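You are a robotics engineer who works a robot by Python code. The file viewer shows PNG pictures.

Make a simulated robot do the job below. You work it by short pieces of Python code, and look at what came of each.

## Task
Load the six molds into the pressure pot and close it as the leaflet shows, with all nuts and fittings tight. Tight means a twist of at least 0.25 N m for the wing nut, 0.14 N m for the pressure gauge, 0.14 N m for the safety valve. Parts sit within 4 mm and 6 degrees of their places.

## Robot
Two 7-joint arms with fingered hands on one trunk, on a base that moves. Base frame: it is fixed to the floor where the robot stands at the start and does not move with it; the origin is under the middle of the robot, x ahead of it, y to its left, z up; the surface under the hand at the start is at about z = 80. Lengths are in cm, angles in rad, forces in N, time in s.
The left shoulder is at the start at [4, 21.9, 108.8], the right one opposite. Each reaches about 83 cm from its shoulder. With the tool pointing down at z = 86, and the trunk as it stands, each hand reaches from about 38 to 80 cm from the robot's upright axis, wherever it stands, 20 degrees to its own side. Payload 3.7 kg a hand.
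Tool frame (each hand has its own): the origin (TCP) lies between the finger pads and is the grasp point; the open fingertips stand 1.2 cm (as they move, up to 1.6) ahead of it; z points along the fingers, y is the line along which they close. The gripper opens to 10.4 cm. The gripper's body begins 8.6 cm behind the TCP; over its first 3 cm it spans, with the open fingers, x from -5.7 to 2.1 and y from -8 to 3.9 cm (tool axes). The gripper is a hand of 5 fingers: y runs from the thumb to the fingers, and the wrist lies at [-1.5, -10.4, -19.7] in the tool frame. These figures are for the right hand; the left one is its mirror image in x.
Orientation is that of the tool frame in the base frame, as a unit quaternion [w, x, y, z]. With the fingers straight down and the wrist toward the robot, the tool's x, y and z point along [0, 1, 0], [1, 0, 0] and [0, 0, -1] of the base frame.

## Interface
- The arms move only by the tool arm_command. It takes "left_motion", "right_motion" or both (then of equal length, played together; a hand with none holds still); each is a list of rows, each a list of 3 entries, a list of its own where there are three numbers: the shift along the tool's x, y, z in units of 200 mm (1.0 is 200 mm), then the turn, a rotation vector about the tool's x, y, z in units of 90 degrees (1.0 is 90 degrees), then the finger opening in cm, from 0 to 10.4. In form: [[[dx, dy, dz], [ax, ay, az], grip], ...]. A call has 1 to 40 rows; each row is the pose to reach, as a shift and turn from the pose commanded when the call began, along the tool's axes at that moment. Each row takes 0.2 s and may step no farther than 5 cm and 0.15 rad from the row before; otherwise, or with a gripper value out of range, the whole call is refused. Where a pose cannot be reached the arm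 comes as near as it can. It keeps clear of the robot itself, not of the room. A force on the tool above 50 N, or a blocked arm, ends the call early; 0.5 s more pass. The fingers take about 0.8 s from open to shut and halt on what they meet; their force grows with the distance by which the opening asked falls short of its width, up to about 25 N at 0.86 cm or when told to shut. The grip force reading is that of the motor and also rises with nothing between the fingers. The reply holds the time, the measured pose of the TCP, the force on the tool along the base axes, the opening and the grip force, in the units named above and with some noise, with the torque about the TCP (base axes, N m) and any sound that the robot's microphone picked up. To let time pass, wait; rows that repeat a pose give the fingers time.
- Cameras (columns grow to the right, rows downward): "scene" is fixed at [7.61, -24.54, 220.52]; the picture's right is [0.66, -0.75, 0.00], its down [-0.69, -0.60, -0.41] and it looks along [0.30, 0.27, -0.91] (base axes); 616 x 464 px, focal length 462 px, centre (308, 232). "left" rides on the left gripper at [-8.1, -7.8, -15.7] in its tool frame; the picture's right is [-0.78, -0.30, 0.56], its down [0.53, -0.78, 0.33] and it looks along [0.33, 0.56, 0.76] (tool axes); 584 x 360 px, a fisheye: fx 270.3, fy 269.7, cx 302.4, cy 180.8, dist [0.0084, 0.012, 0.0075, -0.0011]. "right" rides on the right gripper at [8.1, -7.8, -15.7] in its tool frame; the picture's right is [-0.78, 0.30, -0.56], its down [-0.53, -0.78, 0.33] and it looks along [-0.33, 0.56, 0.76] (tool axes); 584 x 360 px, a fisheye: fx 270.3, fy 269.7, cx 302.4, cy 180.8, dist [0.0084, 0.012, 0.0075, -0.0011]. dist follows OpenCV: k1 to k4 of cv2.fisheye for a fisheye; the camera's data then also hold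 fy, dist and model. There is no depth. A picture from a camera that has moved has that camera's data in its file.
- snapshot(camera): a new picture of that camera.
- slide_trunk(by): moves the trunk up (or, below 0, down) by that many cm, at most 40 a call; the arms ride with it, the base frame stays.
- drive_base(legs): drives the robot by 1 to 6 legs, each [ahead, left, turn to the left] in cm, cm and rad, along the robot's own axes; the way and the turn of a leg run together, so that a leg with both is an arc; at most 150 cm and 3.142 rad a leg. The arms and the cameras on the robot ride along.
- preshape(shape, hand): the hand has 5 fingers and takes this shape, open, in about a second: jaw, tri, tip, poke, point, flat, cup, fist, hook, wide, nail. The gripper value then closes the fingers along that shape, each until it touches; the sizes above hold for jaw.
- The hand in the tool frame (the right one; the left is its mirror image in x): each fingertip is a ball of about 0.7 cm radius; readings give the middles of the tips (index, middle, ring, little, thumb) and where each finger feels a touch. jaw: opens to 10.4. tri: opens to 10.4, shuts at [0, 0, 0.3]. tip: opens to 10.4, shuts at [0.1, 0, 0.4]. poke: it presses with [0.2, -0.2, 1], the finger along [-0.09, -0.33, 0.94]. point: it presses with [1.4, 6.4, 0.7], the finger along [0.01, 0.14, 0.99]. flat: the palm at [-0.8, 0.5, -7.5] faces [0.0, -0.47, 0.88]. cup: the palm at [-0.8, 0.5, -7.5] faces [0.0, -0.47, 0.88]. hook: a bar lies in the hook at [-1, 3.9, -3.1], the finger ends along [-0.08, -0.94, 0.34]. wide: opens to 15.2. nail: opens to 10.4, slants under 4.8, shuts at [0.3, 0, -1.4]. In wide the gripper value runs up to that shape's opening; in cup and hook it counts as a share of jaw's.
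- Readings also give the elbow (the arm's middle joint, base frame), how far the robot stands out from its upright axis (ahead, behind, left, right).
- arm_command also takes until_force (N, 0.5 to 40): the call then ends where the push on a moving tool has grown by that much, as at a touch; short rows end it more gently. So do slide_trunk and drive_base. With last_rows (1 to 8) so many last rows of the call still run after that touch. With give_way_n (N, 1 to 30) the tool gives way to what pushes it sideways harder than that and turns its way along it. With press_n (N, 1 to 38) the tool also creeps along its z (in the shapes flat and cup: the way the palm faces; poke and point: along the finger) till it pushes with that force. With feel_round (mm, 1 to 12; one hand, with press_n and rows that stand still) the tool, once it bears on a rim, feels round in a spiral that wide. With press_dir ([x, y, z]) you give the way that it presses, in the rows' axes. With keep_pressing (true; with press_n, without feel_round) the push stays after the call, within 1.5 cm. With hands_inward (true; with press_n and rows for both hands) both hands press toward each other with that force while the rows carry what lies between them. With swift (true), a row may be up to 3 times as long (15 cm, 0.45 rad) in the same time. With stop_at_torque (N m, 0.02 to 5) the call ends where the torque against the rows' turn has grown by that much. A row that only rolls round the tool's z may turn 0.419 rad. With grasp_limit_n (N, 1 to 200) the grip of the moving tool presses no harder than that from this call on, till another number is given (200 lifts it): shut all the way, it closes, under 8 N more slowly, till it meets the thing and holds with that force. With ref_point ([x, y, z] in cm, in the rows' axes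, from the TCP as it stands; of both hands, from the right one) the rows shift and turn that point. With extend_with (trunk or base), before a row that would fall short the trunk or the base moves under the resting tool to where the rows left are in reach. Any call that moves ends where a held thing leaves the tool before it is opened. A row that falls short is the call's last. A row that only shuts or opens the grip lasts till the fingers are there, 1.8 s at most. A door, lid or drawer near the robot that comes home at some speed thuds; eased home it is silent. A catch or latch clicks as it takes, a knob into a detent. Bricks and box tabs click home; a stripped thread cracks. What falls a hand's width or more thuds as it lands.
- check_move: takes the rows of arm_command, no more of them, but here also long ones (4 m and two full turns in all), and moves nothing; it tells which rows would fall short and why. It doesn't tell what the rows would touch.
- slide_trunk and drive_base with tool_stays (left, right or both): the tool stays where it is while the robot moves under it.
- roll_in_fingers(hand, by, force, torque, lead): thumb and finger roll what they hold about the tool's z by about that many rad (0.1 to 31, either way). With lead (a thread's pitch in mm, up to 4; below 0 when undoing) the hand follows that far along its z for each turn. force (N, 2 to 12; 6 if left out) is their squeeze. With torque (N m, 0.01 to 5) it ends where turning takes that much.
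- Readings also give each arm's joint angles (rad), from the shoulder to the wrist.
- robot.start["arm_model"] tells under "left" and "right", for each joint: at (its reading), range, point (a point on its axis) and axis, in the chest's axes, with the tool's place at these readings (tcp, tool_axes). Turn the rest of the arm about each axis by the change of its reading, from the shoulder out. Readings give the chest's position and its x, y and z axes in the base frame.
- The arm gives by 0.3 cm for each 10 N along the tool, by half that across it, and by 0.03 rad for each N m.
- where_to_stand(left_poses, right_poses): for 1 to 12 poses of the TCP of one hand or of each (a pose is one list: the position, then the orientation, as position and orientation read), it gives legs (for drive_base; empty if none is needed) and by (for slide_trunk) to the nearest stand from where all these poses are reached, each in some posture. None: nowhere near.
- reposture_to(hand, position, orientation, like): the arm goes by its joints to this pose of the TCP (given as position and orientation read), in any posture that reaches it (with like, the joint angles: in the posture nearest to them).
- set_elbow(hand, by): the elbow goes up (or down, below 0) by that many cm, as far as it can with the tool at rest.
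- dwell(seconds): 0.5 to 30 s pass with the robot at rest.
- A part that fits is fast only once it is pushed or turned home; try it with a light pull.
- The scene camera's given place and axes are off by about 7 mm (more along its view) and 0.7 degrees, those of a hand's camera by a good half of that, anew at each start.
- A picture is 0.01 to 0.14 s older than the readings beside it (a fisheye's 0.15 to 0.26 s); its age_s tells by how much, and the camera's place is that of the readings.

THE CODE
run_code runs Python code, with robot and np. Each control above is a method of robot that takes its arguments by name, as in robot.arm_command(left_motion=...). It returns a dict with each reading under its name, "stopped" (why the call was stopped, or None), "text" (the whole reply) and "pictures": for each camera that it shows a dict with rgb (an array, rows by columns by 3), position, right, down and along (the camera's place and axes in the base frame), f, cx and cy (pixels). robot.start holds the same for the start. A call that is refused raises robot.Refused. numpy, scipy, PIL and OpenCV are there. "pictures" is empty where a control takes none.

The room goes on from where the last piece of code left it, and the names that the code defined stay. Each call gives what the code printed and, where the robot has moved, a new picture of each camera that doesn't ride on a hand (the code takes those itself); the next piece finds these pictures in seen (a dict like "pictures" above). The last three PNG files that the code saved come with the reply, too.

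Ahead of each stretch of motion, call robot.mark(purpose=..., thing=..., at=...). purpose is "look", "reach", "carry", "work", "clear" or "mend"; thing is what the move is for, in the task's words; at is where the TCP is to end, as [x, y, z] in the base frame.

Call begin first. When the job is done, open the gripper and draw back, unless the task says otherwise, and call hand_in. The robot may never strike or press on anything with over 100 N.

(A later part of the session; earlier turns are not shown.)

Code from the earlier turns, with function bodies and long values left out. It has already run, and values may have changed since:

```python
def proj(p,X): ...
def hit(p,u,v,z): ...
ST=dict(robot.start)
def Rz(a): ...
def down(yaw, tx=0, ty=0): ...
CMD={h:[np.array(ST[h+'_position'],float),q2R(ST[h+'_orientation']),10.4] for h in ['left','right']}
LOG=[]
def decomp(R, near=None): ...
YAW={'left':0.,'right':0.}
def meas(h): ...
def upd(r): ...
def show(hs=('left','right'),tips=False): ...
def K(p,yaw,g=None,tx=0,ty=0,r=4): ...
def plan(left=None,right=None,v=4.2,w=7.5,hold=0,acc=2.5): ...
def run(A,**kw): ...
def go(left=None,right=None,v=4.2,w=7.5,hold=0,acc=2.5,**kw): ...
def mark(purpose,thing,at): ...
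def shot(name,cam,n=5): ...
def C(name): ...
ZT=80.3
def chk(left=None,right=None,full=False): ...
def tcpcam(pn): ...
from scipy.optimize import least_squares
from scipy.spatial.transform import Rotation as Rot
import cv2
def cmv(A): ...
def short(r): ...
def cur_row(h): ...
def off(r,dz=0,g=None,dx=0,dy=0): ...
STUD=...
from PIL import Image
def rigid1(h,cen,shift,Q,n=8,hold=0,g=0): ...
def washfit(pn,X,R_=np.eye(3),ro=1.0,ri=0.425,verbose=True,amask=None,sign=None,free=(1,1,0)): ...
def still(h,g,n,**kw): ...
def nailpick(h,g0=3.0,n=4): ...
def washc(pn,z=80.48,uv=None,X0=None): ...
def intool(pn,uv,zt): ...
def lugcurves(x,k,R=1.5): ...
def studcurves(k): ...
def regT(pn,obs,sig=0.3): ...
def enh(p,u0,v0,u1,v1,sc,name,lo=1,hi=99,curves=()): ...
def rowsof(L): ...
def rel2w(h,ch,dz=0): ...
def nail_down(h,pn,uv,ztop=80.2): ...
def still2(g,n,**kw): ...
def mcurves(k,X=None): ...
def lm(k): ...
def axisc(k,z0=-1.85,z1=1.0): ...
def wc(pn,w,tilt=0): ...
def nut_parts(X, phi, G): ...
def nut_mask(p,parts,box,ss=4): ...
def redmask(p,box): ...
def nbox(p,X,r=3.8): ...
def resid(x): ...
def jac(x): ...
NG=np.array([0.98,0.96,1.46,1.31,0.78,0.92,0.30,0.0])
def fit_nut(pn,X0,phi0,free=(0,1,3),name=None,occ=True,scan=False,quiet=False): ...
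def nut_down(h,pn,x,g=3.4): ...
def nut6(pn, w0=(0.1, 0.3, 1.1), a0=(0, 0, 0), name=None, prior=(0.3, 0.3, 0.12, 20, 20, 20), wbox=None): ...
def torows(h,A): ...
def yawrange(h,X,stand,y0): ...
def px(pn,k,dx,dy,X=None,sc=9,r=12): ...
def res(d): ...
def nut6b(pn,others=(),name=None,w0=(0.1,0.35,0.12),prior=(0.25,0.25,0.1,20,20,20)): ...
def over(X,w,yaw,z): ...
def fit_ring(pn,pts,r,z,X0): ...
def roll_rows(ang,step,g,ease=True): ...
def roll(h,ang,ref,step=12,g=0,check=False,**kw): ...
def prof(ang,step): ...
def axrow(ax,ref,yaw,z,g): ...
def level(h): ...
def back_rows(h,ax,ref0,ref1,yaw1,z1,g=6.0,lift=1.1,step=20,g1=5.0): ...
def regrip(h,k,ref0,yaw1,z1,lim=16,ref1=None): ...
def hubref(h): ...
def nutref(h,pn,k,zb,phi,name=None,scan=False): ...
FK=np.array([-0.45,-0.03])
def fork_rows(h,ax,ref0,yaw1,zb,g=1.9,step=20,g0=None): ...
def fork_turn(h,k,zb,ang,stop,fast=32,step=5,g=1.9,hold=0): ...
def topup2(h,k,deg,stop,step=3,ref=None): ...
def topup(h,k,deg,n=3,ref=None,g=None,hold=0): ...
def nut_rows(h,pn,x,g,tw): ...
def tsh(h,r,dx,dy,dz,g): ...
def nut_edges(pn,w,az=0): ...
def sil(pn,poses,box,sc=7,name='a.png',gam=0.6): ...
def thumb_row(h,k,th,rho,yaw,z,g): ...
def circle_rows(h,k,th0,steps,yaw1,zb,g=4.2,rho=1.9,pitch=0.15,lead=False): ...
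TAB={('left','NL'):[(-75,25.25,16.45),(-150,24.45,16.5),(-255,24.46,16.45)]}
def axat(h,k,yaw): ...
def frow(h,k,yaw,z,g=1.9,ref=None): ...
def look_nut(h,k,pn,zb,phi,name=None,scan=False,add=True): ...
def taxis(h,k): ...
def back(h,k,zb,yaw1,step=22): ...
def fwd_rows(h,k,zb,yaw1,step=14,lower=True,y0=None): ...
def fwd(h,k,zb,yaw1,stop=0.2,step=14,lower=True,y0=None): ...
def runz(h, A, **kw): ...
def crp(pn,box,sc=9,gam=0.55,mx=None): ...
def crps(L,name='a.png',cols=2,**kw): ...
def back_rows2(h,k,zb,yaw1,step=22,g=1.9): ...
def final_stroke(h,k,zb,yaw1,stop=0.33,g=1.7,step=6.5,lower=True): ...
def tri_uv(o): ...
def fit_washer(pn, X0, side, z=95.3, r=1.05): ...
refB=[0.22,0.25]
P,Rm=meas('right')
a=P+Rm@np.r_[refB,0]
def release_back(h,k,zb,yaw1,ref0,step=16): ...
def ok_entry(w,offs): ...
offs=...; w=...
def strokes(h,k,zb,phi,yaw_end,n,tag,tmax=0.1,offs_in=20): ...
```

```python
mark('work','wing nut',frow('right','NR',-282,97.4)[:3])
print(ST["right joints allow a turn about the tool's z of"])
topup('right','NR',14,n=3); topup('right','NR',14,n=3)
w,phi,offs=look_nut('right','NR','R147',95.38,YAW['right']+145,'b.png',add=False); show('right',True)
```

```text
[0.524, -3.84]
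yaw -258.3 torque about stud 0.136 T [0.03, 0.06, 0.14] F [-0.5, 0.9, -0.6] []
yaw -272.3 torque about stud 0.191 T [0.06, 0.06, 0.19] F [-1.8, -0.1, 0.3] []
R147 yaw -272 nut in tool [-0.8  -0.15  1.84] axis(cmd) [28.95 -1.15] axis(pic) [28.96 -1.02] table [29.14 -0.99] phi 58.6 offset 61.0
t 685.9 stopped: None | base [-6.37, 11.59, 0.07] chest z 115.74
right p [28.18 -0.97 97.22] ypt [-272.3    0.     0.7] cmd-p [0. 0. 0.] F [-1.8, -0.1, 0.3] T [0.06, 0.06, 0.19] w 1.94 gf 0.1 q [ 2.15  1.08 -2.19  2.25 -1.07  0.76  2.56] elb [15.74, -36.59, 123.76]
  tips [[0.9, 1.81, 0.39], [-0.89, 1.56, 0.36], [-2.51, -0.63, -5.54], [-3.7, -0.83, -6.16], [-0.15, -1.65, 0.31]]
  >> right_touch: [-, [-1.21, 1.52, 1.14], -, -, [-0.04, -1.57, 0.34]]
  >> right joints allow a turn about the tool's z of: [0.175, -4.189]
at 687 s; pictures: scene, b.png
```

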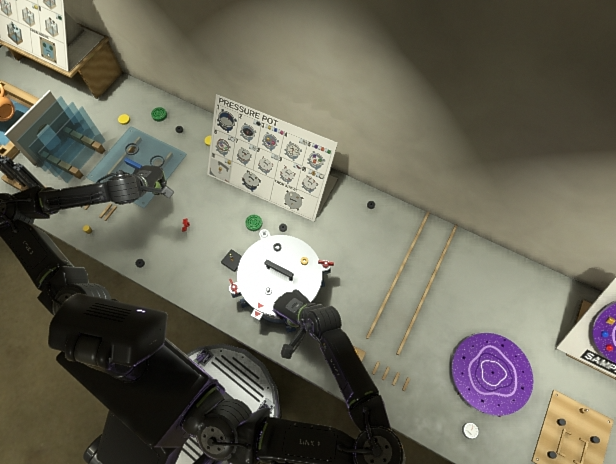

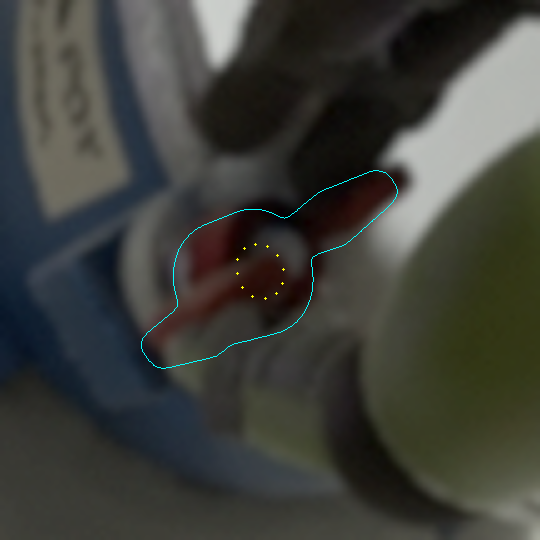

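```python
for e in LOG[-16:]:
    L=[l for l in e['text'].split('\n') if l.startswith('left_touch') or 'sound' in l or 'thud' in l or 'left the tool' in l]
    print(e['clock'],e['left_grip_width'],e['left_gripper_force'],L)
show('left',True)
s=shot('S148','scene'); shot('L148','left')
XD2=hit(s,185.5,224,81); print(XD2)
enh(s,160,200,215,250,14,'a.png')
Image.fromarray((255*(C('L148')['rgb']/255.)**0.8).astype(np.uint8)).resize((1168,720),Image.BICUBIC).save('b.png')
```

```text
629.3 1.03 6.8 ['left_touch: [[-0.47, 0.7, 0.44], [0.76, 0.77, 0.48], -, -, [0.32, -0.95, 0.25]]']
630.5 1.15 7.3 ['left_touch: [[-0.43, 0.67, 0.36], [0.71, 0.8, 0.34], -, -, [0.18, -0.91, 0.33]]']
642.2 1.2 7.1 ['left_touch: [[-0.48, 0.6, 0.33], [0.73, 0.76, 0.29], -, -, [0.11, -0.88, 0.24]]']
646.8 1.25 7.3 ['left_touch: [[-0.58, 0.77, 0.27], [0.61, 0.77, 0.27], -, -, [0.21, -0.88, 0.31]]']
651.1 1.25 6.9 ['left_touch: [[-0.52, 0.72, 0.27], [0.7, 0.78, 0.27], -, -, [0.22, -0.89, 0.23]]']
654.8 1.21 7.0 ['left_touch: [[-0.56, 0.75, 0.3], [0.66, 0.82, 0.34], -, -, [0.3, -0.94, 0.3]]']
658.1 1.19 7.7 ['left_touch: [[-0.48, 0.73, 0.34], [0.61, 0.86, 0.26], -, -, [0.18, -0.89, 0.37]]']
662.1 1.2 6.9 ['left_touch: [[-0.45, 0.67, 0.24], [0.68, 0.81, 0.28], -, -, [0.2, -0.92, 0.27]]']
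665.2 1.2 6.7 ['left_touch: [[-0.5, 0.66, 0.27], [0.71, 0.86, 0.38], -, -, [0.17, -0.86, 0.23]]']
669.3 1.01 7.8 ['left_touch: [[-0.44, 0.73, 0.4], [0.85, 0.81, 0.41], -, -, [0.21, -0.7, 0.35]]']
672.6 1.14 7.3 ['left_touch: [[-0.51, 0.79, 0.42], [0.66, 0.82, 0.38], -, -, [0.23, -0.77, 0.28]]']
676.6 0.97 6.3 ['left_touch: [[-0.44, 0.64, 0.36], [0.84, 0.8, 0.48], -, -, [0.2, -0.75, 0.29]]']
679.7 0.92 7.8 ['left_touch: [[-0.5, 0.74, 0.43], [0.64, 0.81, 0.42], -, -, [0.27, -0.82, 0.33]]']
683.7 0.33 8.7 ['left_touch: [[-0.73, 0.44, 0.33], -, -, -, [-0.07, 0.07, 0.21]]']
684.7 0.01 6.7 ['heard: thud', 'stopped in row 3 (left hand): the held thing left the tool; the commanded pose is now the measured one']
685.9 0.01 10.2 []
t 685.9 stopped: None | base [-6.37, 11.59, 0.07] chest z 115.74
left p [ 31.01  51.88 100.83] ypt [34.8 -0.4  0.5] cmd-p [-0.01  0.12  0.17] F [0.1, -0.6, 0.4] T [0.02, 0.02, 0.01] w 0.01 gf 10.2 q [ 1.97  1.48 -1.8   2.28  1.08 -1.52  1.32] elb [-1.6, 64.97, 117.34]
  tips [[-1.02, 0.29, 0.43], [1.01, -0.14, 0.14], [2.43, -0.57, -6.32], [3.83, -0.6, -6.9], [-0.43, 0.52, -0.04]]
  >> right_touch: [-, [-1.21, 1.52, 1.14], -, -, [-0.04, -1.57, 0.34]]
  >> right joints allow a turn about the tool's z of: [0.175, -4.189]
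[32.11 49.37 81.  ]
at 688 s; pictures: a.png, b.png
```

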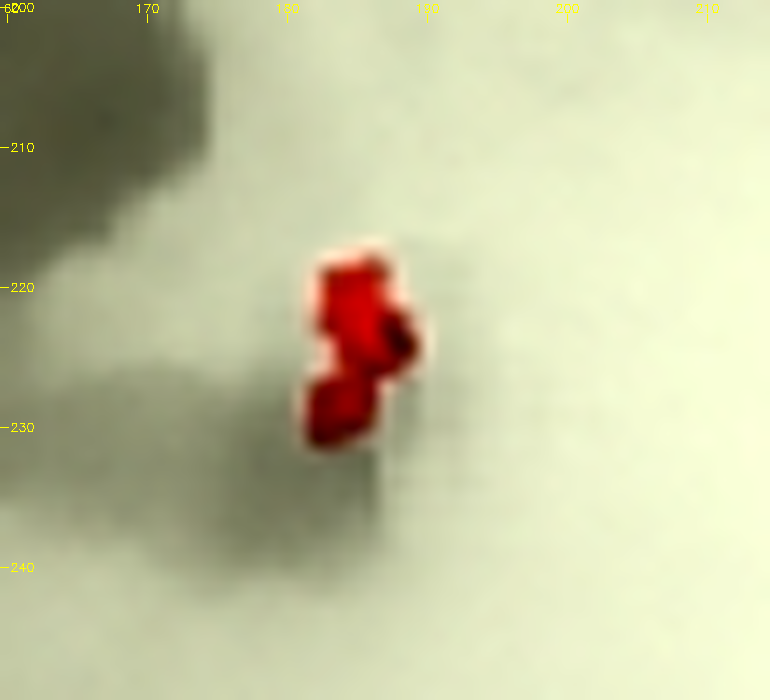

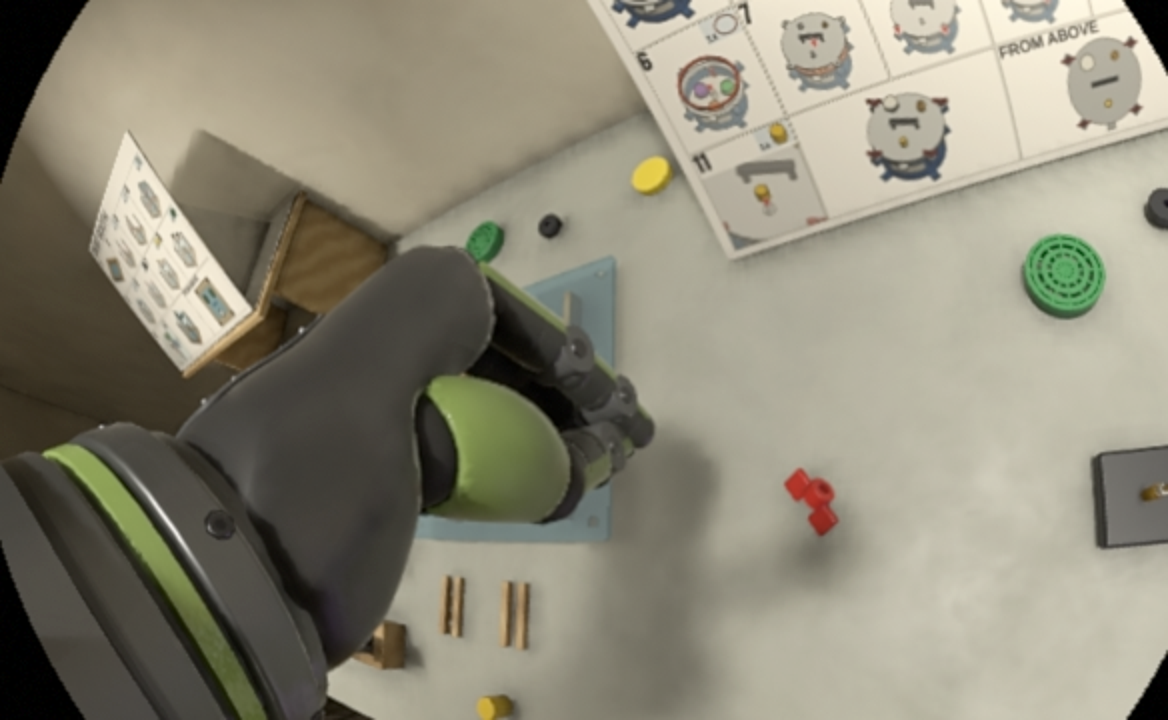

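```python
BASE=nut_parts([0,0,0],0,NG); ALLP=np.concatenate(BASE)
def nutpose(x):
    # x, y, heading of the axis (bottom->top), its elevation, roll about the axis; rests on the bench
    Q=Rz(x[2])@Rot.from_rotvec([0,np.radians(90-x[3]),0]).as_matrix()@Rz(90+x[4]); c=np.array([x[0],x[1],0.])-Q@[0,0,0.5]; c[2]=0; c[2]=ZT-(ALLP@Q.T)[:,2].min(); return Q,c
ZT=80.2
def fit_lying(pns,x0,name='a.png',shift=True):
    V=[]
    for n in pns:
        p=C(n); bx=nbox(p,np.r_[x0[:2],81],4); V.append((p,bx,redmask(p,bx)))
    N=5+2*(len(V)-1); st=np.r_[.03,.03,1,1,1,np.ones(N-5)*.05]
    def parts(x,i):
        Q,c=nutpose(x)
        if i: c=c+np.r_[x[3+2*i:5+2*i],0]
        return [c+b@Q.T for b in BASE]
    f=lambda x:np.concatenate([(nut_mask(p,parts(x,i),bx)-rm).ravel() for i,(p,bx,rm) in enumerate(V)])
    J=lambda y:np.array([(f(y+np.eye(N)[i]*st[i])-f(y-np.eye(N)[i]*st[i]))/(2*st[i]) for i in range(N)]).T
    so=least_squares(f,np.r_[x0,np.zeros(N-5)],jac=J,x_scale=st,max_nfev=30); x=so.x
    if name:
        ims=[]
        for i,(p,bx,rm) in enumerate(V):
            u0,v0,u1,v1=bx; sc=480/(u1-u0); im=cv2.resize((255*(p['rgb'][v0:v1,u0:u1]/255.)**0.7).astype(np.uint8),(480,480),interpolation=cv2.INTER_CUBIC)
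            for b in parts(x,i):
                uv=(proj(p,b)-[u0,v0]+.5)*sc; cv2.polylines(im,[cv2.convexHull((uv*16).astype(np.int32))],True,(0,255,255),1,cv2.LINE_AA,4)
            ims.append(im)
        Image.fromarray(np.hstack(ims)).save(name)
    return x,so.cost
X0=hit(C('L148'),407,250,81); print(X0)
for el,ro in((0,18),(0,-18),(-30,0),(-15,10),(-15,-10)):
    x,c=fit_lying(['L148','S148'],[X0[0],X0[1],140,el,ro],None); print(x.round(1),round(c,1))
xl,c=fit_lying(['L148','S148'],[X0[0],X0[1],140,-30,0])
```

```text
[31.92 49.27 81.  ]
[ 32.3  49.  130.4 -31.3  -4.8  -0.1   0. ] 6.8
[ 32.3  49.  130.7 -31.5  -4.4  -0.1   0. ] 6.8
[ 32.3  49.  130.5 -31.3  -4.6  -0.1   0. ] 6.8
[ 32.3  49.  130.7 -31.6  -4.4  -0.1   0. ] 6.8
[ 32.3  49.  130.6 -31.5  -4.4  -0.1   0. ] 6.8
at 688 s; pictures: a.png
```

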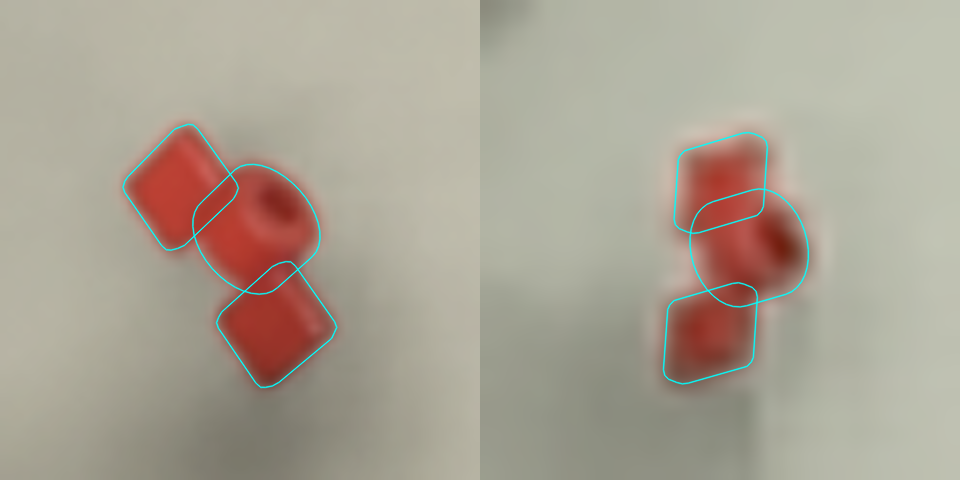

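```python
Qn,cn=nutpose(xl[:5]); PN=cn+Qn@[0,0,1.05]; print(PN,Qn.round(2))
yawN=xl[2]-90
for ty in(45,-50): print(ty,down(yawN,0,ty).round(2)[:,2])
def clear(row,pts):
    return (row[:3]+np.array(pts)@down(*row[3:6]).T).round(1)
HP=[[-8.1,-7.8,-15.7],[1.5,-10.4,-19.7],[4.6,0,-4.5],[5.8,0,-8]]
for yg,yr,pr in((yawN,yawN,[35,55]),(yawN,10,[32,55]),(yawN,70,[33,52])):
    for tg_,tr in((-45,50),):
        rows=rowsof([[31,51,95,yg,0,tg_*0.5],[PN[0],PN[1],86,yg,0,tg_],[PN[0],PN[1],81.1,yg,0,tg_],[PN[0],PN[1],88,yg,0,tg_],[pr[0],pr[1],88,yr,0,0],[pr[0],pr[1],86,yr,0,tr],[pr[0],pr[1],81.5,yr,0,tr],[pr[0],pr[1],87,yr,0,tr],[pr[0],pr[1],87,yr,0,0]])
        print(round(yr),short(cmv({'left':rows}))[:260]); print(clear(rows[2],HP).tolist(),clear(rows[6],HP).tolist())
        print((down(yr,0,tr)@down(yg,0,tg_).T@Qn[:,2]).round(2))
```

```text
[31.98 49.39 81.13] [[-0.73 -0.4  -0.56]
 [-0.68  0.34  0.65]
 [-0.07  0.85 -0.52]]
45 [-0.46  0.54 -0.71]
-50 [ 0.5  -0.58 -0.64]
41 every row is in reach
[[22.6, 48.4, 97.9], [14.3, 54.0, 94.0], [27.8, 54.3, 81.0], [25.6, 56.8, 82.7]] [[40.3, 36.8, 85.4], [36.3, 37.5, 95.3], [35.3, 54.6, 87.9], [36.6, 53.2, 91.1]]
[-0.29  0.34  0.9 ]
10 every row is in reach
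[[22.6, 48.4, 97.9], [14.3, 54.0, 94.0], [27.8, 54.3, 81.0], [25.6, 56.8, 82.7]] [[27.3, 36.7, 85.4], [24.2, 39.3, 95.3], [32.1, 54.5, 87.9], [32.4, 52.6, 91.1]]
[-0.08  0.44  0.9 ]
70 every row is in reach
[[22.6, 48.4, 97.9], [14.3, 54.0, 94.0], [27.8, 54.3, 81.0], [25.6, 56.8, 82.7]] [[46.5, 38.8, 85.4], [42.7, 37.4, 95.3], [33.5, 51.8, 87.9], [35.3, 51.2, 91.1]]
[-0.42  0.15  0.9 ]
at 688 s; pictures: scene
```

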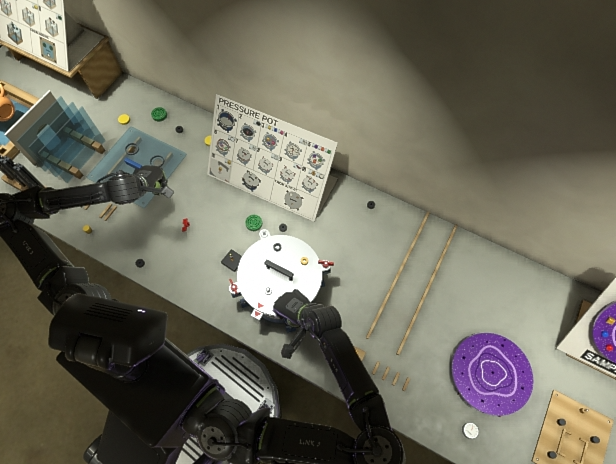

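```python
mark('clear','wing nut',[38,-13,102])
y0=YAW['right']; rows=[frow('right','NR',y0+10,97.5,2.2),frow('right','NR',y0+24,98.2,2.4),frow('right','NR',y0+36,99.8,2.4)]
runz('right',np.array(rows),swift=True)
upd(robot.preshape(shape='tip',hand='left')); CMD['left'][2]=10.4
tg_=-42; Rg=down(yawN,0,tg_); TIPC=np.array([-0.08,0,0.36]); hov=PN-Rg@TIPC+[0,0,3.2]
Lk=[K([hov[0]-1,hov[1]+1,92],yawN,7,0,tg_*0.7,r=4),K(hov,yawN,6.2,0,tg_)]
Rk=[K([31,-4,101.5],-160,2.2,r=4),K([38,-12,102],-80,1.9)]
A=plan(left=Lk,right=Rk,w=13,hold=2); c=short(cmv(A)); print(len(A['left']),c)
if 'every' in c:
    mark('mend','wing nut',hov); run(A,swift=True); show(tips=True)
    shot('L149','left'); x2,c2=fit_lying(['L149'],xl[:5]); print(x2.round(1),c2)
    Image.fromarray((255*(C('L149')['rgb']/255.)**0.8).astype(np.uint8)).resize((1168,720),Image.BICUBIC).save('b.png')
```

```text
17 every row is in reach
t 694.2 stopped: None | base [-6.37, 11.59, 0.07] chest z 116.01
left p [31.84 49.68 84.39] ypt [ 40.2  -0.3 -41.5] cmd-p [-0.06 -0.07  0.15] F [-0.7, -0.1, 0.4] T [-0.01, 0.0, -0.02] w 6.34 gf 0.1 q [ 1.69  1.65 -2.38  2.15 -0.11 -0.45  2.52] elb [-7.01, 64.88, 114.69]
  tips [[-0.04, 3.81, 0.46], [0.86, -0.4, -4.74], [2.49, -0.73, -5.53], [3.6, -0.75, -6.06], [0.0, -3.9, 0.33]]
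right p [ 38.2  -11.95 101.99] ypt [-80.2  -0.1  -0.4] cmd-p [-0.2  -0.05  0.01] F [-0.1, 0.3, 0.1] T [0.0, 0.0, 0.02] w 1.81 gf 0.0 q [ 2.22  0.66 -2.19  1.98 -1.5   1.78 -0.56] elb [22.17, -26.99, 130.98]
  tips [[0.88, 1.57, 0.36], [-0.9, 1.76, 0.45], [-2.51, -0.63, -5.54], [-3.61, -0.83, -6.08], [-0.06, -1.78, 0.25]]
  >> left_mean force: [0.23, 0.33, -0.15]
  >> right_mean force: [0.36, -0.17, 0.26]
  >> left joints allow a turn about the tool's z of: [0.175, -2.967]
  >> right joints allow a turn about the tool's z of: [4.014, -2.094]
[ 32.   49.3 136.1 -37.3   4.1] 54.36621647320091
at 694 s; pictures: scene, a.png, b.png
```

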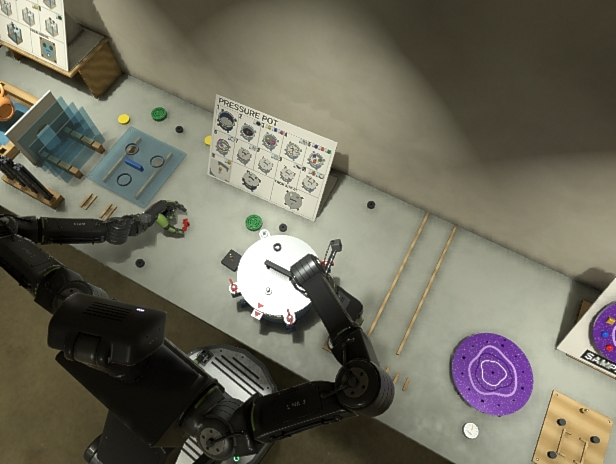

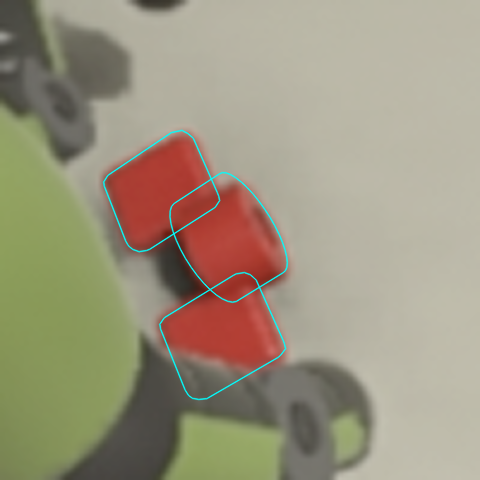

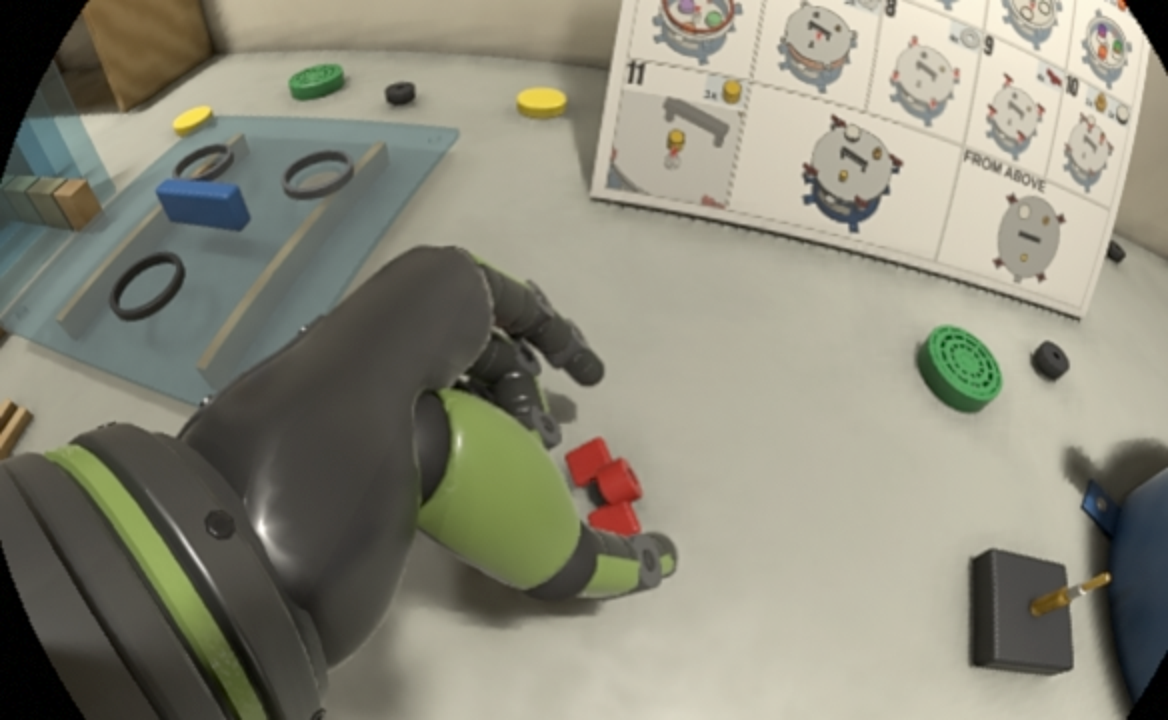

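```python
def fit_xy(pn,x0,name='a.png'):
    p=C(pn); bx=nbox(p,np.r_[x0[:2],81],4); rm=redmask(p,bx); u0,v0,u1,v1=bx; w=p['rgb'][v0:v1,u0:u1].astype(float)
    occ=((w.max(2)<140)&(rm<0.3))|((w[...,1]-w[...,0]>8)&(w[...,1]-w[...,2]>35)); wt=1-cv2.dilate(occ.astype(np.uint8),np.ones((3,3),np.uint8))*0.97
    def parts(y): Q,c=nutpose(np.r_[y,x0[3:5]]); return [c+b@Q.T for b in BASE]
    f=lambda y:((nut_mask(p,parts(y),bx)-rm)*wt).ravel(); st=np.array([.03,.03,1])
    J=lambda y:np.array([(f(y+np.eye(3)[i]*st[i])-f(y-np.eye(3)[i]*st[i]))/(2*st[i]) for i in range(3)]).T
    so=least_squares(f,x0[:3],jac=J,x_scale=st); sc=480/(u1-u0); im=cv2.resize((255*(p['rgb'][v0:v1,u0:u1]/255.)**0.7).astype(np.uint8),(480,480),interpolation=cv2.INTER_CUBIC)
    for b in parts(so.x):
        uv=(proj(p,b)-[u0,v0]+.5)*sc; cv2.polylines(im,[cv2.convexHull((uv*16).astype(np.int32))],True,(0,255,255),1,cv2.LINE_AA,4)
    Image.fromarray(im).save(name); return np.r_[so.x,x0[3:5]]
x3=fit_xy('L149',np.r_[32.1,49.2,131,-31.3,0]); Qn,cn=nutpose(x3); PN=cn+Qn@[0,0,1.1]; P,Rm=tcpcam('L149'); print(x3.round(1),PN,P)
TIPC=np.array([-0.03,-0.04,0.38]); d=PN-(P+Rm@TIPC); print('pinch centre to nut',d.round(2))
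l0=cur_row('left'); dyaw=x3[2]-90-decomp(Rm,40)[0]; print(dyaw)
rows=[]
for f,k in((0.15,0.5),(0.45,0.9),(0.7,1),(0.85,1)):
    a=off(l0,d[2]*f,5.8,d[0]*k,d[1]*k); a[3]+=dyaw*k; rows.append(a)
rows+=[off(rows[-1],-0.15*i) for i in range(1,7)]
mark('mend','wing nut',rows[6][:3]); run({'left':np.array(rows)},until_force=2.5); show('left',True)
shot('L150','left'); x4=fit_xy('L150',x3,'b.png'); Qn,cn=nutpose(x4); P,Rm=tcpcam('L150'); print(x4.round(1),P,'pinch centre in nut frame',(Qn.T@(P+Rm@TIPC-cn)).round(2))
```

```text
[ 32.1  49.3 133.3 -31.3   0. ] [31.77 49.63 80.96] [31.65 49.71 84.37]
pinch centre to nut [-0.03  0.15 -3.14]
2.959939047286298
t 696.7 stopped: stopped in row 9 (left hand): the force on the tool changed by as much as was asked; the commanded pose now lies on the row's line, as far along as the tool got | base [-6.37, 11.59, 0.07] chest z 116.06
left p [31.83 49.89 81.25] ypt [ 43.4  -0.2 -41.5] cmd-p [0. 0. 0.] F [0.2, -0.3, 0.5] T [0.01, -0.01, -0.02] w 5.84 gf 0.1 q [ 1.64  1.54 -2.48  2.1  -0.39 -0.56  2.88] elb [-3.73, 65.07, 114.61]
  tips [[0.04, 3.57, 0.43], [0.86, -0.4, -4.74], [2.49, -0.73, -5.53], [3.7, -0.79, -6.08], [0.03, -3.67, 0.34]]
  >> left_touch: [-, -, -, -, [0.5, -3.99, 1.26]]
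  >> left joints allow a turn about the tool's z of: [0.175, -2.967]
  >> stopped in row 9 (left hand): the force on the tool changed by as much as was asked; the commanded pose now lies on the row's line, as far along as the tool got
[ 32.1  49.3 132.7 -31.3   0. ] [31.66 49.96 81.27] pinch centre in nut frame [-0.1   0.04  1.08]
at 697 s; pictures: scene, a.png, b.png
```

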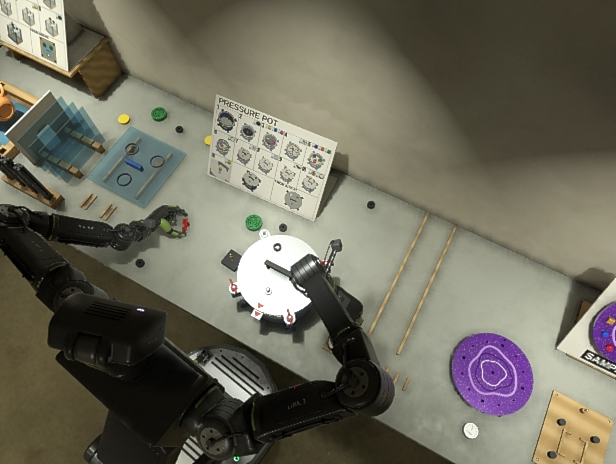

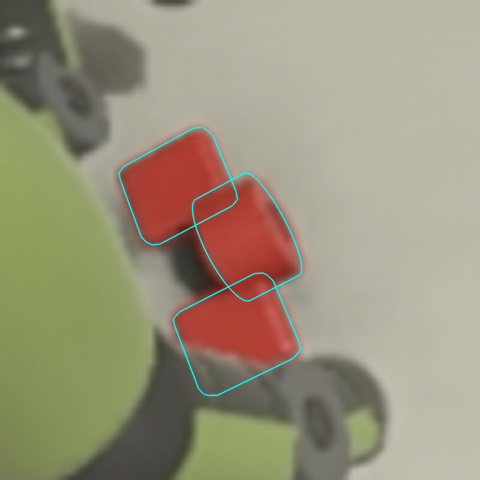

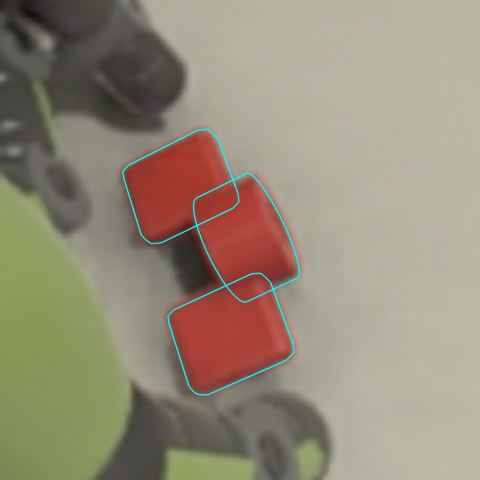

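```python
l0=cur_row('left')
run({'left':np.array([off(l0,0.04,4.8),off(l0,0.04,0)])},grasp_limit_n=7); show('left',True)
l0=cur_row('left'); run({'left':np.array([off(l0,0.6),off(l0,1.8),off(l0,3.2),off(l0,4.0),off(l0,4.0)])}); show('left',True)
shot('L151','left',3); P,Rm=tcpcam('L151'); P0,R0m=tcpcam('L150'); Qt=R0m.T@Qn; ct=R0m.T@(cn-P0)
def draw_in_tool(pn,Qt,ct,name='a.png'):
    p=C(pn); P,Rm=tcpcam(pn); u0,v0,u1,v1=nbox(p,P,4); sc=520/(u1-u0); im=cv2.resize((255*(p['rgb'][v0:v1,u0:u1]/255.)**0.7).astype(np.uint8),(520,520),interpolation=cv2.INTER_CUBIC)
    for b in BASE:
        uv=(proj(p,P+(ct+b@Qt.T)@Rm.T)-[u0,v0]+.5)*sc; cv2.polylines(im,[cv2.convexHull((uv*16).astype(np.int32))],True,(0,255,255),1,cv2.LINE_AA,4)
    Image.fromarray(im).save(name)
draw_in_tool('L151',Qt,ct)
```

```text
t 698.3 stopped: None | base [-6.37, 11.59, 0.07] chest z 116.06
left p [31.84 49.92 81.29] ypt [ 43.2  -0.5 -41.5] cmd-p [-0.01 -0.03  0.  ] F [-0.9, 0.2, 0.8] T [-0.01, 0.02, -0.02] w 4.16 gf 6.5 q [ 1.64  1.54 -2.48  2.1  -0.39 -0.56  2.88] elb [-3.9, 65.2, 114.95]
  tips [[-0.08, 2.56, 0.41], [0.86, -0.38, -5.31], [2.52, -0.66, -6.1], [3.52, -0.8, -6.74], [0.02, -2.97, 0.38]]
  >> left_touch: [[0.06, 2.16, 0.43], -, -, -, [0.15, -2.45, 0.31]]
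  >> left joints allow a turn about the tool's z of: [0.175, -2.967]
t 699.5 stopped: None | base [-6.37, 11.59, 0.07] chest z 116.27
left p [31.86 49.86 85.35] ypt [ 43.4  -0.3 -41.6] cmd-p [-0.03  0.03 -0.06] F [-0.3, -0.7, -0.4] T [0.01, 0.01, 0.02] w 4.08 gf 7.1 q [ 1.64  1.66 -2.32  2.18 -0.09 -0.52  2.53] elb [-7.46, 64.86, 114.93]
  tips [[-0.08, 2.56, 0.41], [0.96, -0.17, -5.89], [2.51, -0.55, -6.49], [3.73, -0.6, -7.1], [0.02, -2.97, 0.38]]
  >> left_touch: [[-0.04, 2.2, 0.47], -, -, -, [0.02, -2.45, 0.31]]
  >> left joints allow a turn about the tool's z of: [0.349, -2.793]
at 699 s; pictures: scene, a.png
```

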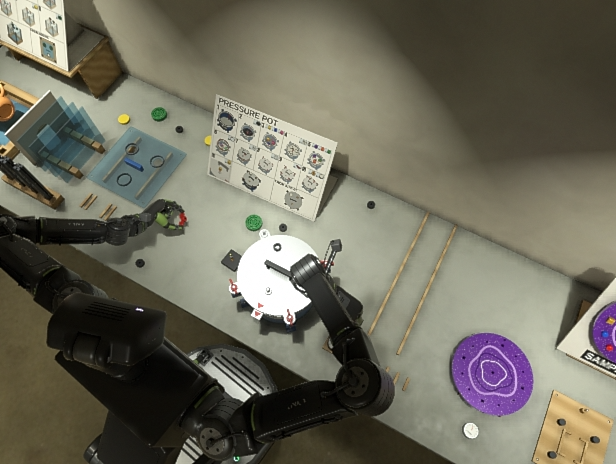

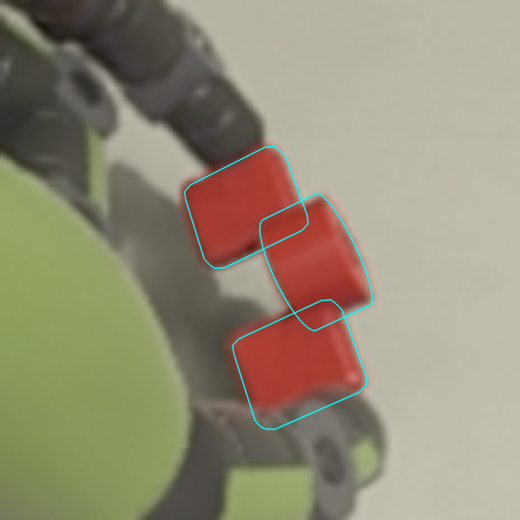

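```python
tr=52; yr=43; Rr=down(yr,0,tr); low=((ct+ALLP@Qt.T)@Rr.T)[:,2].min(); zrel=ZT-low; print('nut axis',(Rr@Qt[:,2]).round(2),'TCP z at touch',round(zrel,2))
e=np.array([35,55.5,zrel+0.7,yr,0,tr,0]); print(clear(e,HP))
Lk=[K([33.5,52.5,87],yr,0,0,5,r=6),K([35,55.5,85],yr,0,0,tr,r=2),K(e[:3],yr,0,0,tr)]
c=chk(left=Lk); print(c)
if c.startswith('ok'):
    mark('mend','wing nut',[35,55.5,zrel]); go(left=Lk)
    l0=cur_row('left'); run({'left':np.array([off(l0,-0.15*i) for i in range(1,9)])},until_force=2.5); show('left',True)
    shot('L152','left',3); draw_in_tool('L152',Qt,ct)
    s=shot('S152','scene'); enh(s,140,180,260,290,7,'b.png')
```

```text
nut axis [-0.31  0.35  0.88] TCP z at touch 81.89
[[41.1 37.5 85.9]
 [37.4 37.7 95.9]
 [35.5 55.  89. ]
 [36.9 53.5 92.1]]
ok 16
t 705.2 stopped: stopped in row 8 (left hand): the force on the tool changed by as much as was asked; the commanded pose now lies on the row's line, as far along as the tool got | base [-6.37, 11.59, 0.07] chest z 116.24
left p [35.08 55.42 81.66] ypt [42.9 -0.4 52. ] cmd-p [0. 0. 0.] F [0.0, -0.6, 2.3] T [-0.03, -0.01, 0.02] w 4.06 gf 7.3 q [ 1.49  0.67 -2.18  1.56  0.86 -1.78  1.44] elb [20.57, 53.87, 113.14]
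  tips [[-0.08, 2.56, 0.41], [0.96, -0.17, -5.89], [2.51, -0.44, -6.48], [3.73, -0.6, -7.1], [0.02, -2.97, 0.38]]
  >> left_touch: [[0.03, 2.24, 0.43], -, -, -, [0.0, -2.41, 0.27]]
  >> left joints allow a turn about the tool's z of: [2.618, -1.047]
  >> stopped in row 8 (left hand): the force on the tool changed by as much as was asked; the commanded pose now lies on the row's line, as far along as the tool got
at 705 s; pictures: scene, a.png, b.png
```

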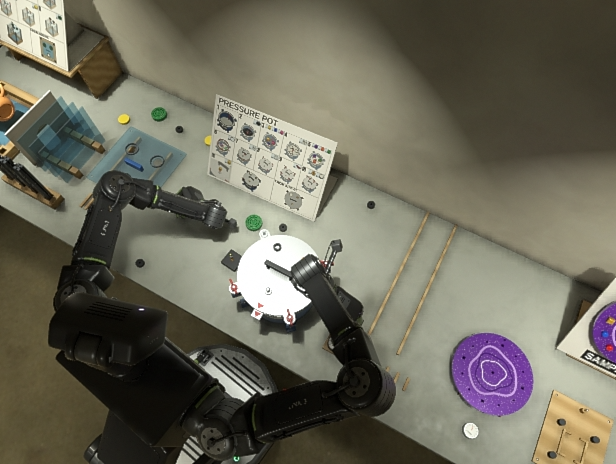

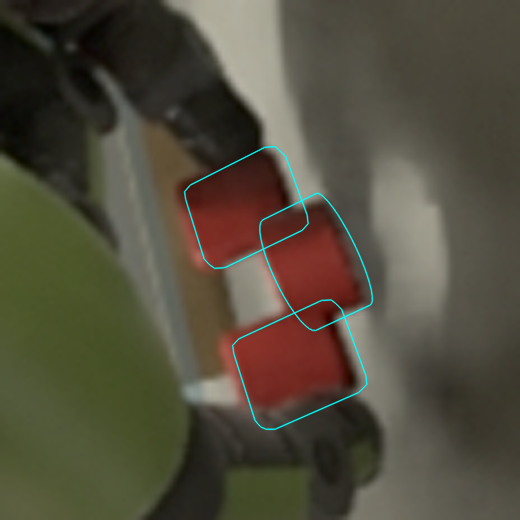

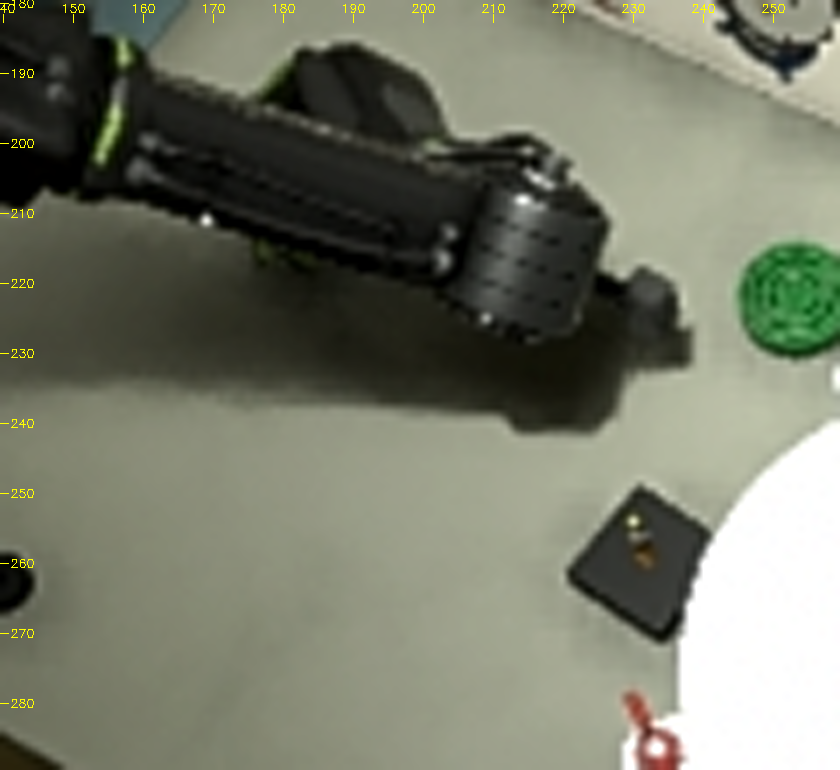

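```python
l0=cur_row('left'); run({'left':np.array([off(l0,0,4.4),off(l0,0,5.0),off(l0,0.05,5.8),off(l0,0.6,6.4),off(l0,2.0,6.6),off(l0,3.2,6.8)])}); show('left')
shot('L153','left',3); xd=fit_nut('L153',[34.8,55.4,80.2],43,name='a.png')
```

```text
t 708.0 stopped: None | base [-6.37, 11.59, 0.07] chest z 116.23
left p [34.94 55.53 84.77] ypt [42.9 -0.4 52. ] cmd-p [ 0.14 -0.11  0.09] F [0.1, -0.4, -0.9] T [0.01, -0.01, 0.02] w 6.96 gf 0.0 q [ 1.56  0.71 -2.16  1.62  0.87 -1.83  1.41] elb [19.84, 54.71, 114.74]
  >> left joints allow a turn about the tool's z of: [2.618, -0.873]
L153 nut [34.96 55.33 80.2  42.48] cost 8.1
at 708 s; pictures: scene, a.png
```

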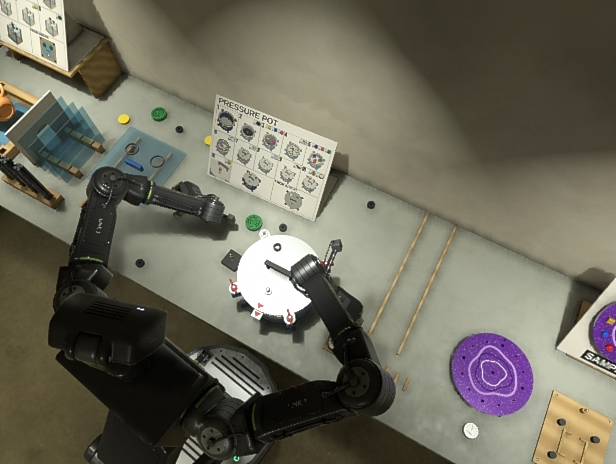

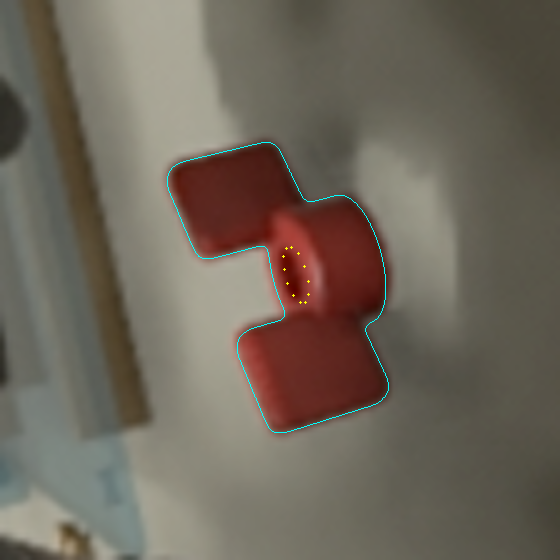

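```python
yD=xd[3]+90
Lk=[K([xd[0],xd[1],87.5],75,7,0,25,r=4),K([xd[0],xd[1],85.3],yD,8)]
Lk2=[K([xd[0],xd[1],81.1],yD,3),K([36,50,97],yD,0,r=5),K([41.5,25,102],128,0,r=3),K([42.6,21.6,97.1],128,0)]
print(short(cmv(plan(left=Lk+Lk2,w=12))))
A=plan(left=Lk,w=11); c=short(cmv(A)); print(c)
if 'every' in c:
    mark('mend','wing nut',[xd[0],xd[1],85.3]); run(A,swift=True)
    upd(robot.preshape(shape='tri',hand='left')); CMD['left'][2]=10.4; show('left')
    shot('L154','left',3); xd=fit_nut('L154',xd[:3],xd[3],name='a.png')
```

```text
every row is in reach
every row is in reach
t 711.8 stopped: None | base [-6.37, 11.59, 0.07] chest z 116.22
left p [34.77 55.53 85.29] ypt [132.3  -0.    0.1] cmd-p [ 0.19 -0.2   0.01] F [-0.2, -0.5, 0.1] T [0.0, 0.02, 0.01] w 9.38 gf 0.0 q [ 1.47  0.91 -1.78  1.48  1.33 -1.89  2.82] elb [14.99, 58.9, 113.91]
L154 nut [34.97 55.34 80.2  42.62] cost 4.1
at 712 s; pictures: scene, a.png
```

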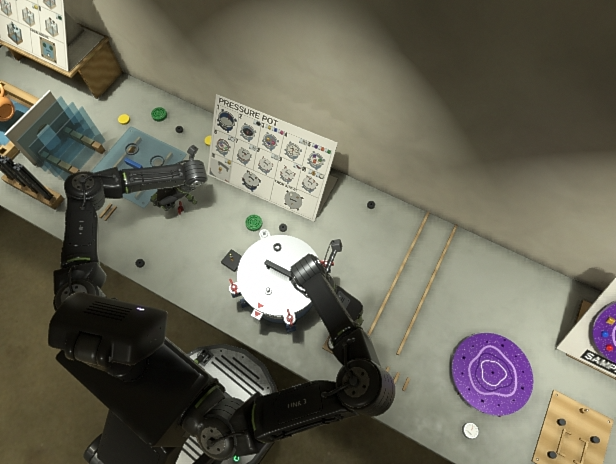

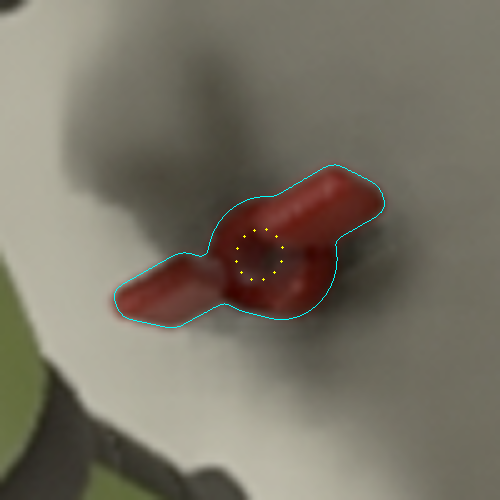

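```python
R_=nut_rows('left','L154',xd,2.8,(-0.1,0.2)); rows=np.r_[R_,[off(R_[-1],-0.15*k) for k in range(1,7)]]
mark('reach','wing nut',[xd[0],xd[1],81.1])
run({'left':rows},until_force=3); print(meas('left')[0])
still('left',0,2,press_n=2.5,grasp_limit_n=11); show('left',True)
l0=cur_row('left'); ND=np.array([0.05,0.0,1.12]); yL=128; tg=over([42.6,21.75,0],ND,yL,98.8)
mark('carry','wing nut',tg)
if ST['left_grip_width']>0.7:
    run({'left':np.array([off(l0,0.5),off(l0,1.6),off(l0,3.4)])}); print(ST['left_grip_width'])
    if ST['left_grip_width']>0.6:
        Lk=[K([35.5,52,93],131,0,r=6),K([41,29,102],yL,0,r=5),K([tg[0],tg[1],101.3],yL,0,r=2),K(tg,yL,0)]
        go(left=Lk,hold=3); show('left',True); shot('L155','left',3)
        enh(C('L155'),270,185,350,265,9,'a.png',lo=0.5,hi=97,curves=[np.array([[42.6,21.75,z] for z in np.arange(95.3,99,0.2)])])
```

```text
left in tool [-0.02 -0.27  5.17] shift [ 0.17 -0.29  0.  ] dyaw 0.2
[35.09 55.09 81.17]
t 715.8 stopped: None | base [-6.37, 11.6, 0.07] chest z 116.22
left p [35.08 55.18 81.37] ypt [132.5  -0.3   0. ] cmd-p [0. 0. 0.] F [-1.4, 1.8, 3.0] T [0.04, 0.0, 0.02] w 0.93 gf 10.0 q [ 1.39  0.87 -1.78  1.42  1.3  -1.82  2.82] elb [16.1, 57.85, 111.74]
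  tips [[-0.96, 1.18, 0.44], [0.87, 1.21, 0.4], [2.49, -0.69, -5.53], [3.59, -0.86, -6.23], [-0.03, -1.56, 0.36]]
  >> left_mean force: [-0.6, 0.81, 4.11]
  >> left_touch: [[-0.7, 1.26, 0.99], [0.66, 0.75, 0.34], -, -, [0.04, -1.05, 0.38]]
  >> right_mean force: [-0.05, 0.05, 0.14]
  >> left joints allow a turn about the tool's z of: [2.269, -0.349]
0.97
t 720.9 stopped: None | base [-6.37, 11.59, 0.07] chest z 116.13
left p [42.61 21.93 99.07] ypt [128.3   0.4   0. ] cmd-p [ 0.03 -0.15 -0.27] F [-0.6, 0.7, 0.3] T [0.01, 0.02, 0.02] w 0.86 gf 7.7 q [ 1.93 -0.06 -2.18  1.02  2.15 -1.92  3.02] elb [26.51, 32.06, 126.32]
  tips [[-1.1, 1.14, 0.53], [0.86, 1.09, 0.43], [2.51, -0.36, -6.58], [3.67, -0.48, -7.07], [-0.08, -1.27, 0.25]]
  >> left_mean force: [0.03, 0.17, -0.39]
  >> left_touch: [[-0.84, 0.82, 0.49], [0.4, 0.78, 0.39], -, -, [-0.17, -0.75, 0.37]]
  >> right_mean force: [-0.03, 0.26, -0.08]
  >> left joints allow a turn about the tool's z of: [5.934, -0.175]
at 721 s; pictures: scene, a.png
```

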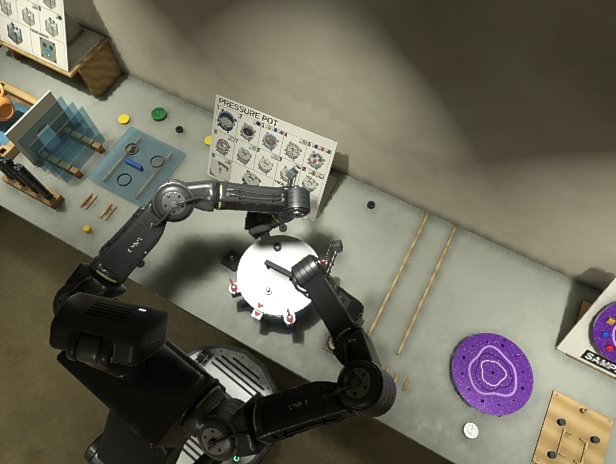

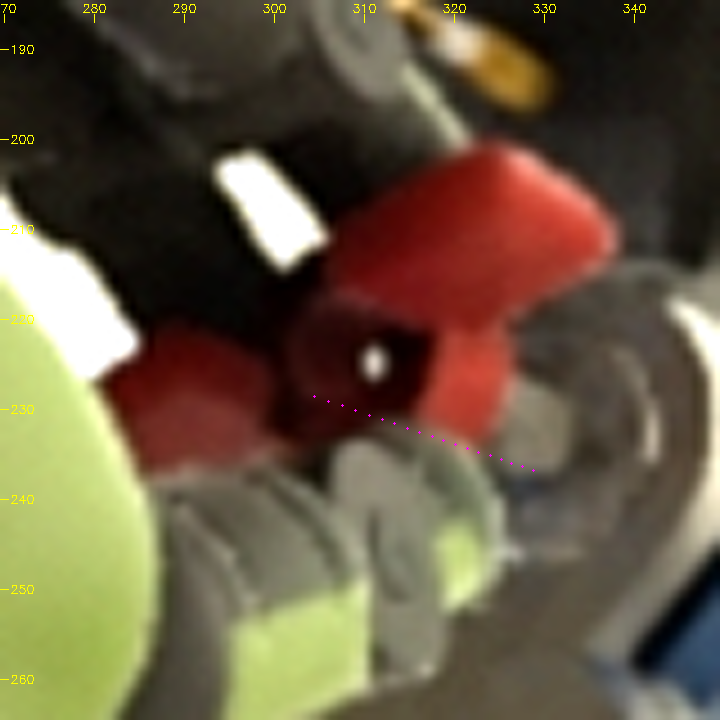

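```python
p=C('L155'); P,Rm=tcpcam('L155')
Xw,e=fit_ring('L155',[(342.8,232),(341.8,227),(338.5,222.5),(341.5,238.5),(337,244.5),(331,246.5)],1.05,95.35,STUD['FL']); wn=intool('L155',(306.5,224),0.2); ws=Rm.T@(Xw-P); print(Xw,e.round(2),ws,wn,P)
d=Rm@np.r_[(ws-wn)[:2],0]; l0=cur_row('left'); d[:2]+=0.5*((P+meas('left')[0])[:2]/2-l0[:2]); print(d)
mark('work','wing nut',[l0[0]+d[0],l0[1]+d[1],97.1])
run({'left':np.array([off(l0,-0.2,None,d[0],d[1]),off(l0,-0.55,None,d[0],d[1])])})
r=still('left',0,3,press_n=4,feel_round=3.5); show('left',True)
shot('L156','left',3); enh(C('L156'),270,185,350,265,8,'a.png',lo=0.5,hi=97)
print(roll('left',330,[-0.1,0.1],check=True))
```

```text
[42.78 22.03 95.35] [-0.01  0.    0.02 -0.01  0.02  0.01] [-0.21 -0.06  3.43] [-0.01  0.18  0.2 ] [42.55 21.97 98.78]
[0.28 0.02 0.  ]
t 726.1 stopped: stopped in row 3 (left hand): it sank and bears again, or is held from two sides; the commanded pose is now the measured one | base [-6.37, 11.59, 0.07] chest z 116.13
left p [42.76 21.65 96.87] ypt [128.2  -0.3  -0.1] cmd-p [0. 0. 0.] F [-0.9, -1.4, 0.8] T [0.01, 0.02, -0.03] w 0.99 gf 10.2 q [ 1.88 -0.08 -2.18  0.99  2.13 -1.9   3.03] elb [26.36, 31.37, 124.62]
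  tips [[-0.9, 1.31, 0.5], [0.89, 1.12, 0.29], [2.51, -0.36, -6.58], [3.67, -0.48, -7.07], [-0.08, -1.27, 0.25]]
  >> left_mean force: [-0.64, -0.52, 1.39]
  >> left_touch: [[-0.74, 0.81, 0.55], [0.48, 0.76, 0.35], -, -, [-0.19, -0.76, 0.28]]
  >> right_mean force: [0.06, 0.05, 0.01]
  >> left joints allow a turn about the tool's z of: [2.967, 0.0]
  >> the left tool went since the first touch: [-0.21, -0.23, -1.13]
  >> stopped in row 3 (left hand): it sank and bears again, or is held from two sides; the commanded pose is now the measured one
every row is in reach
at 726 s; pictures: scene, a.png
```

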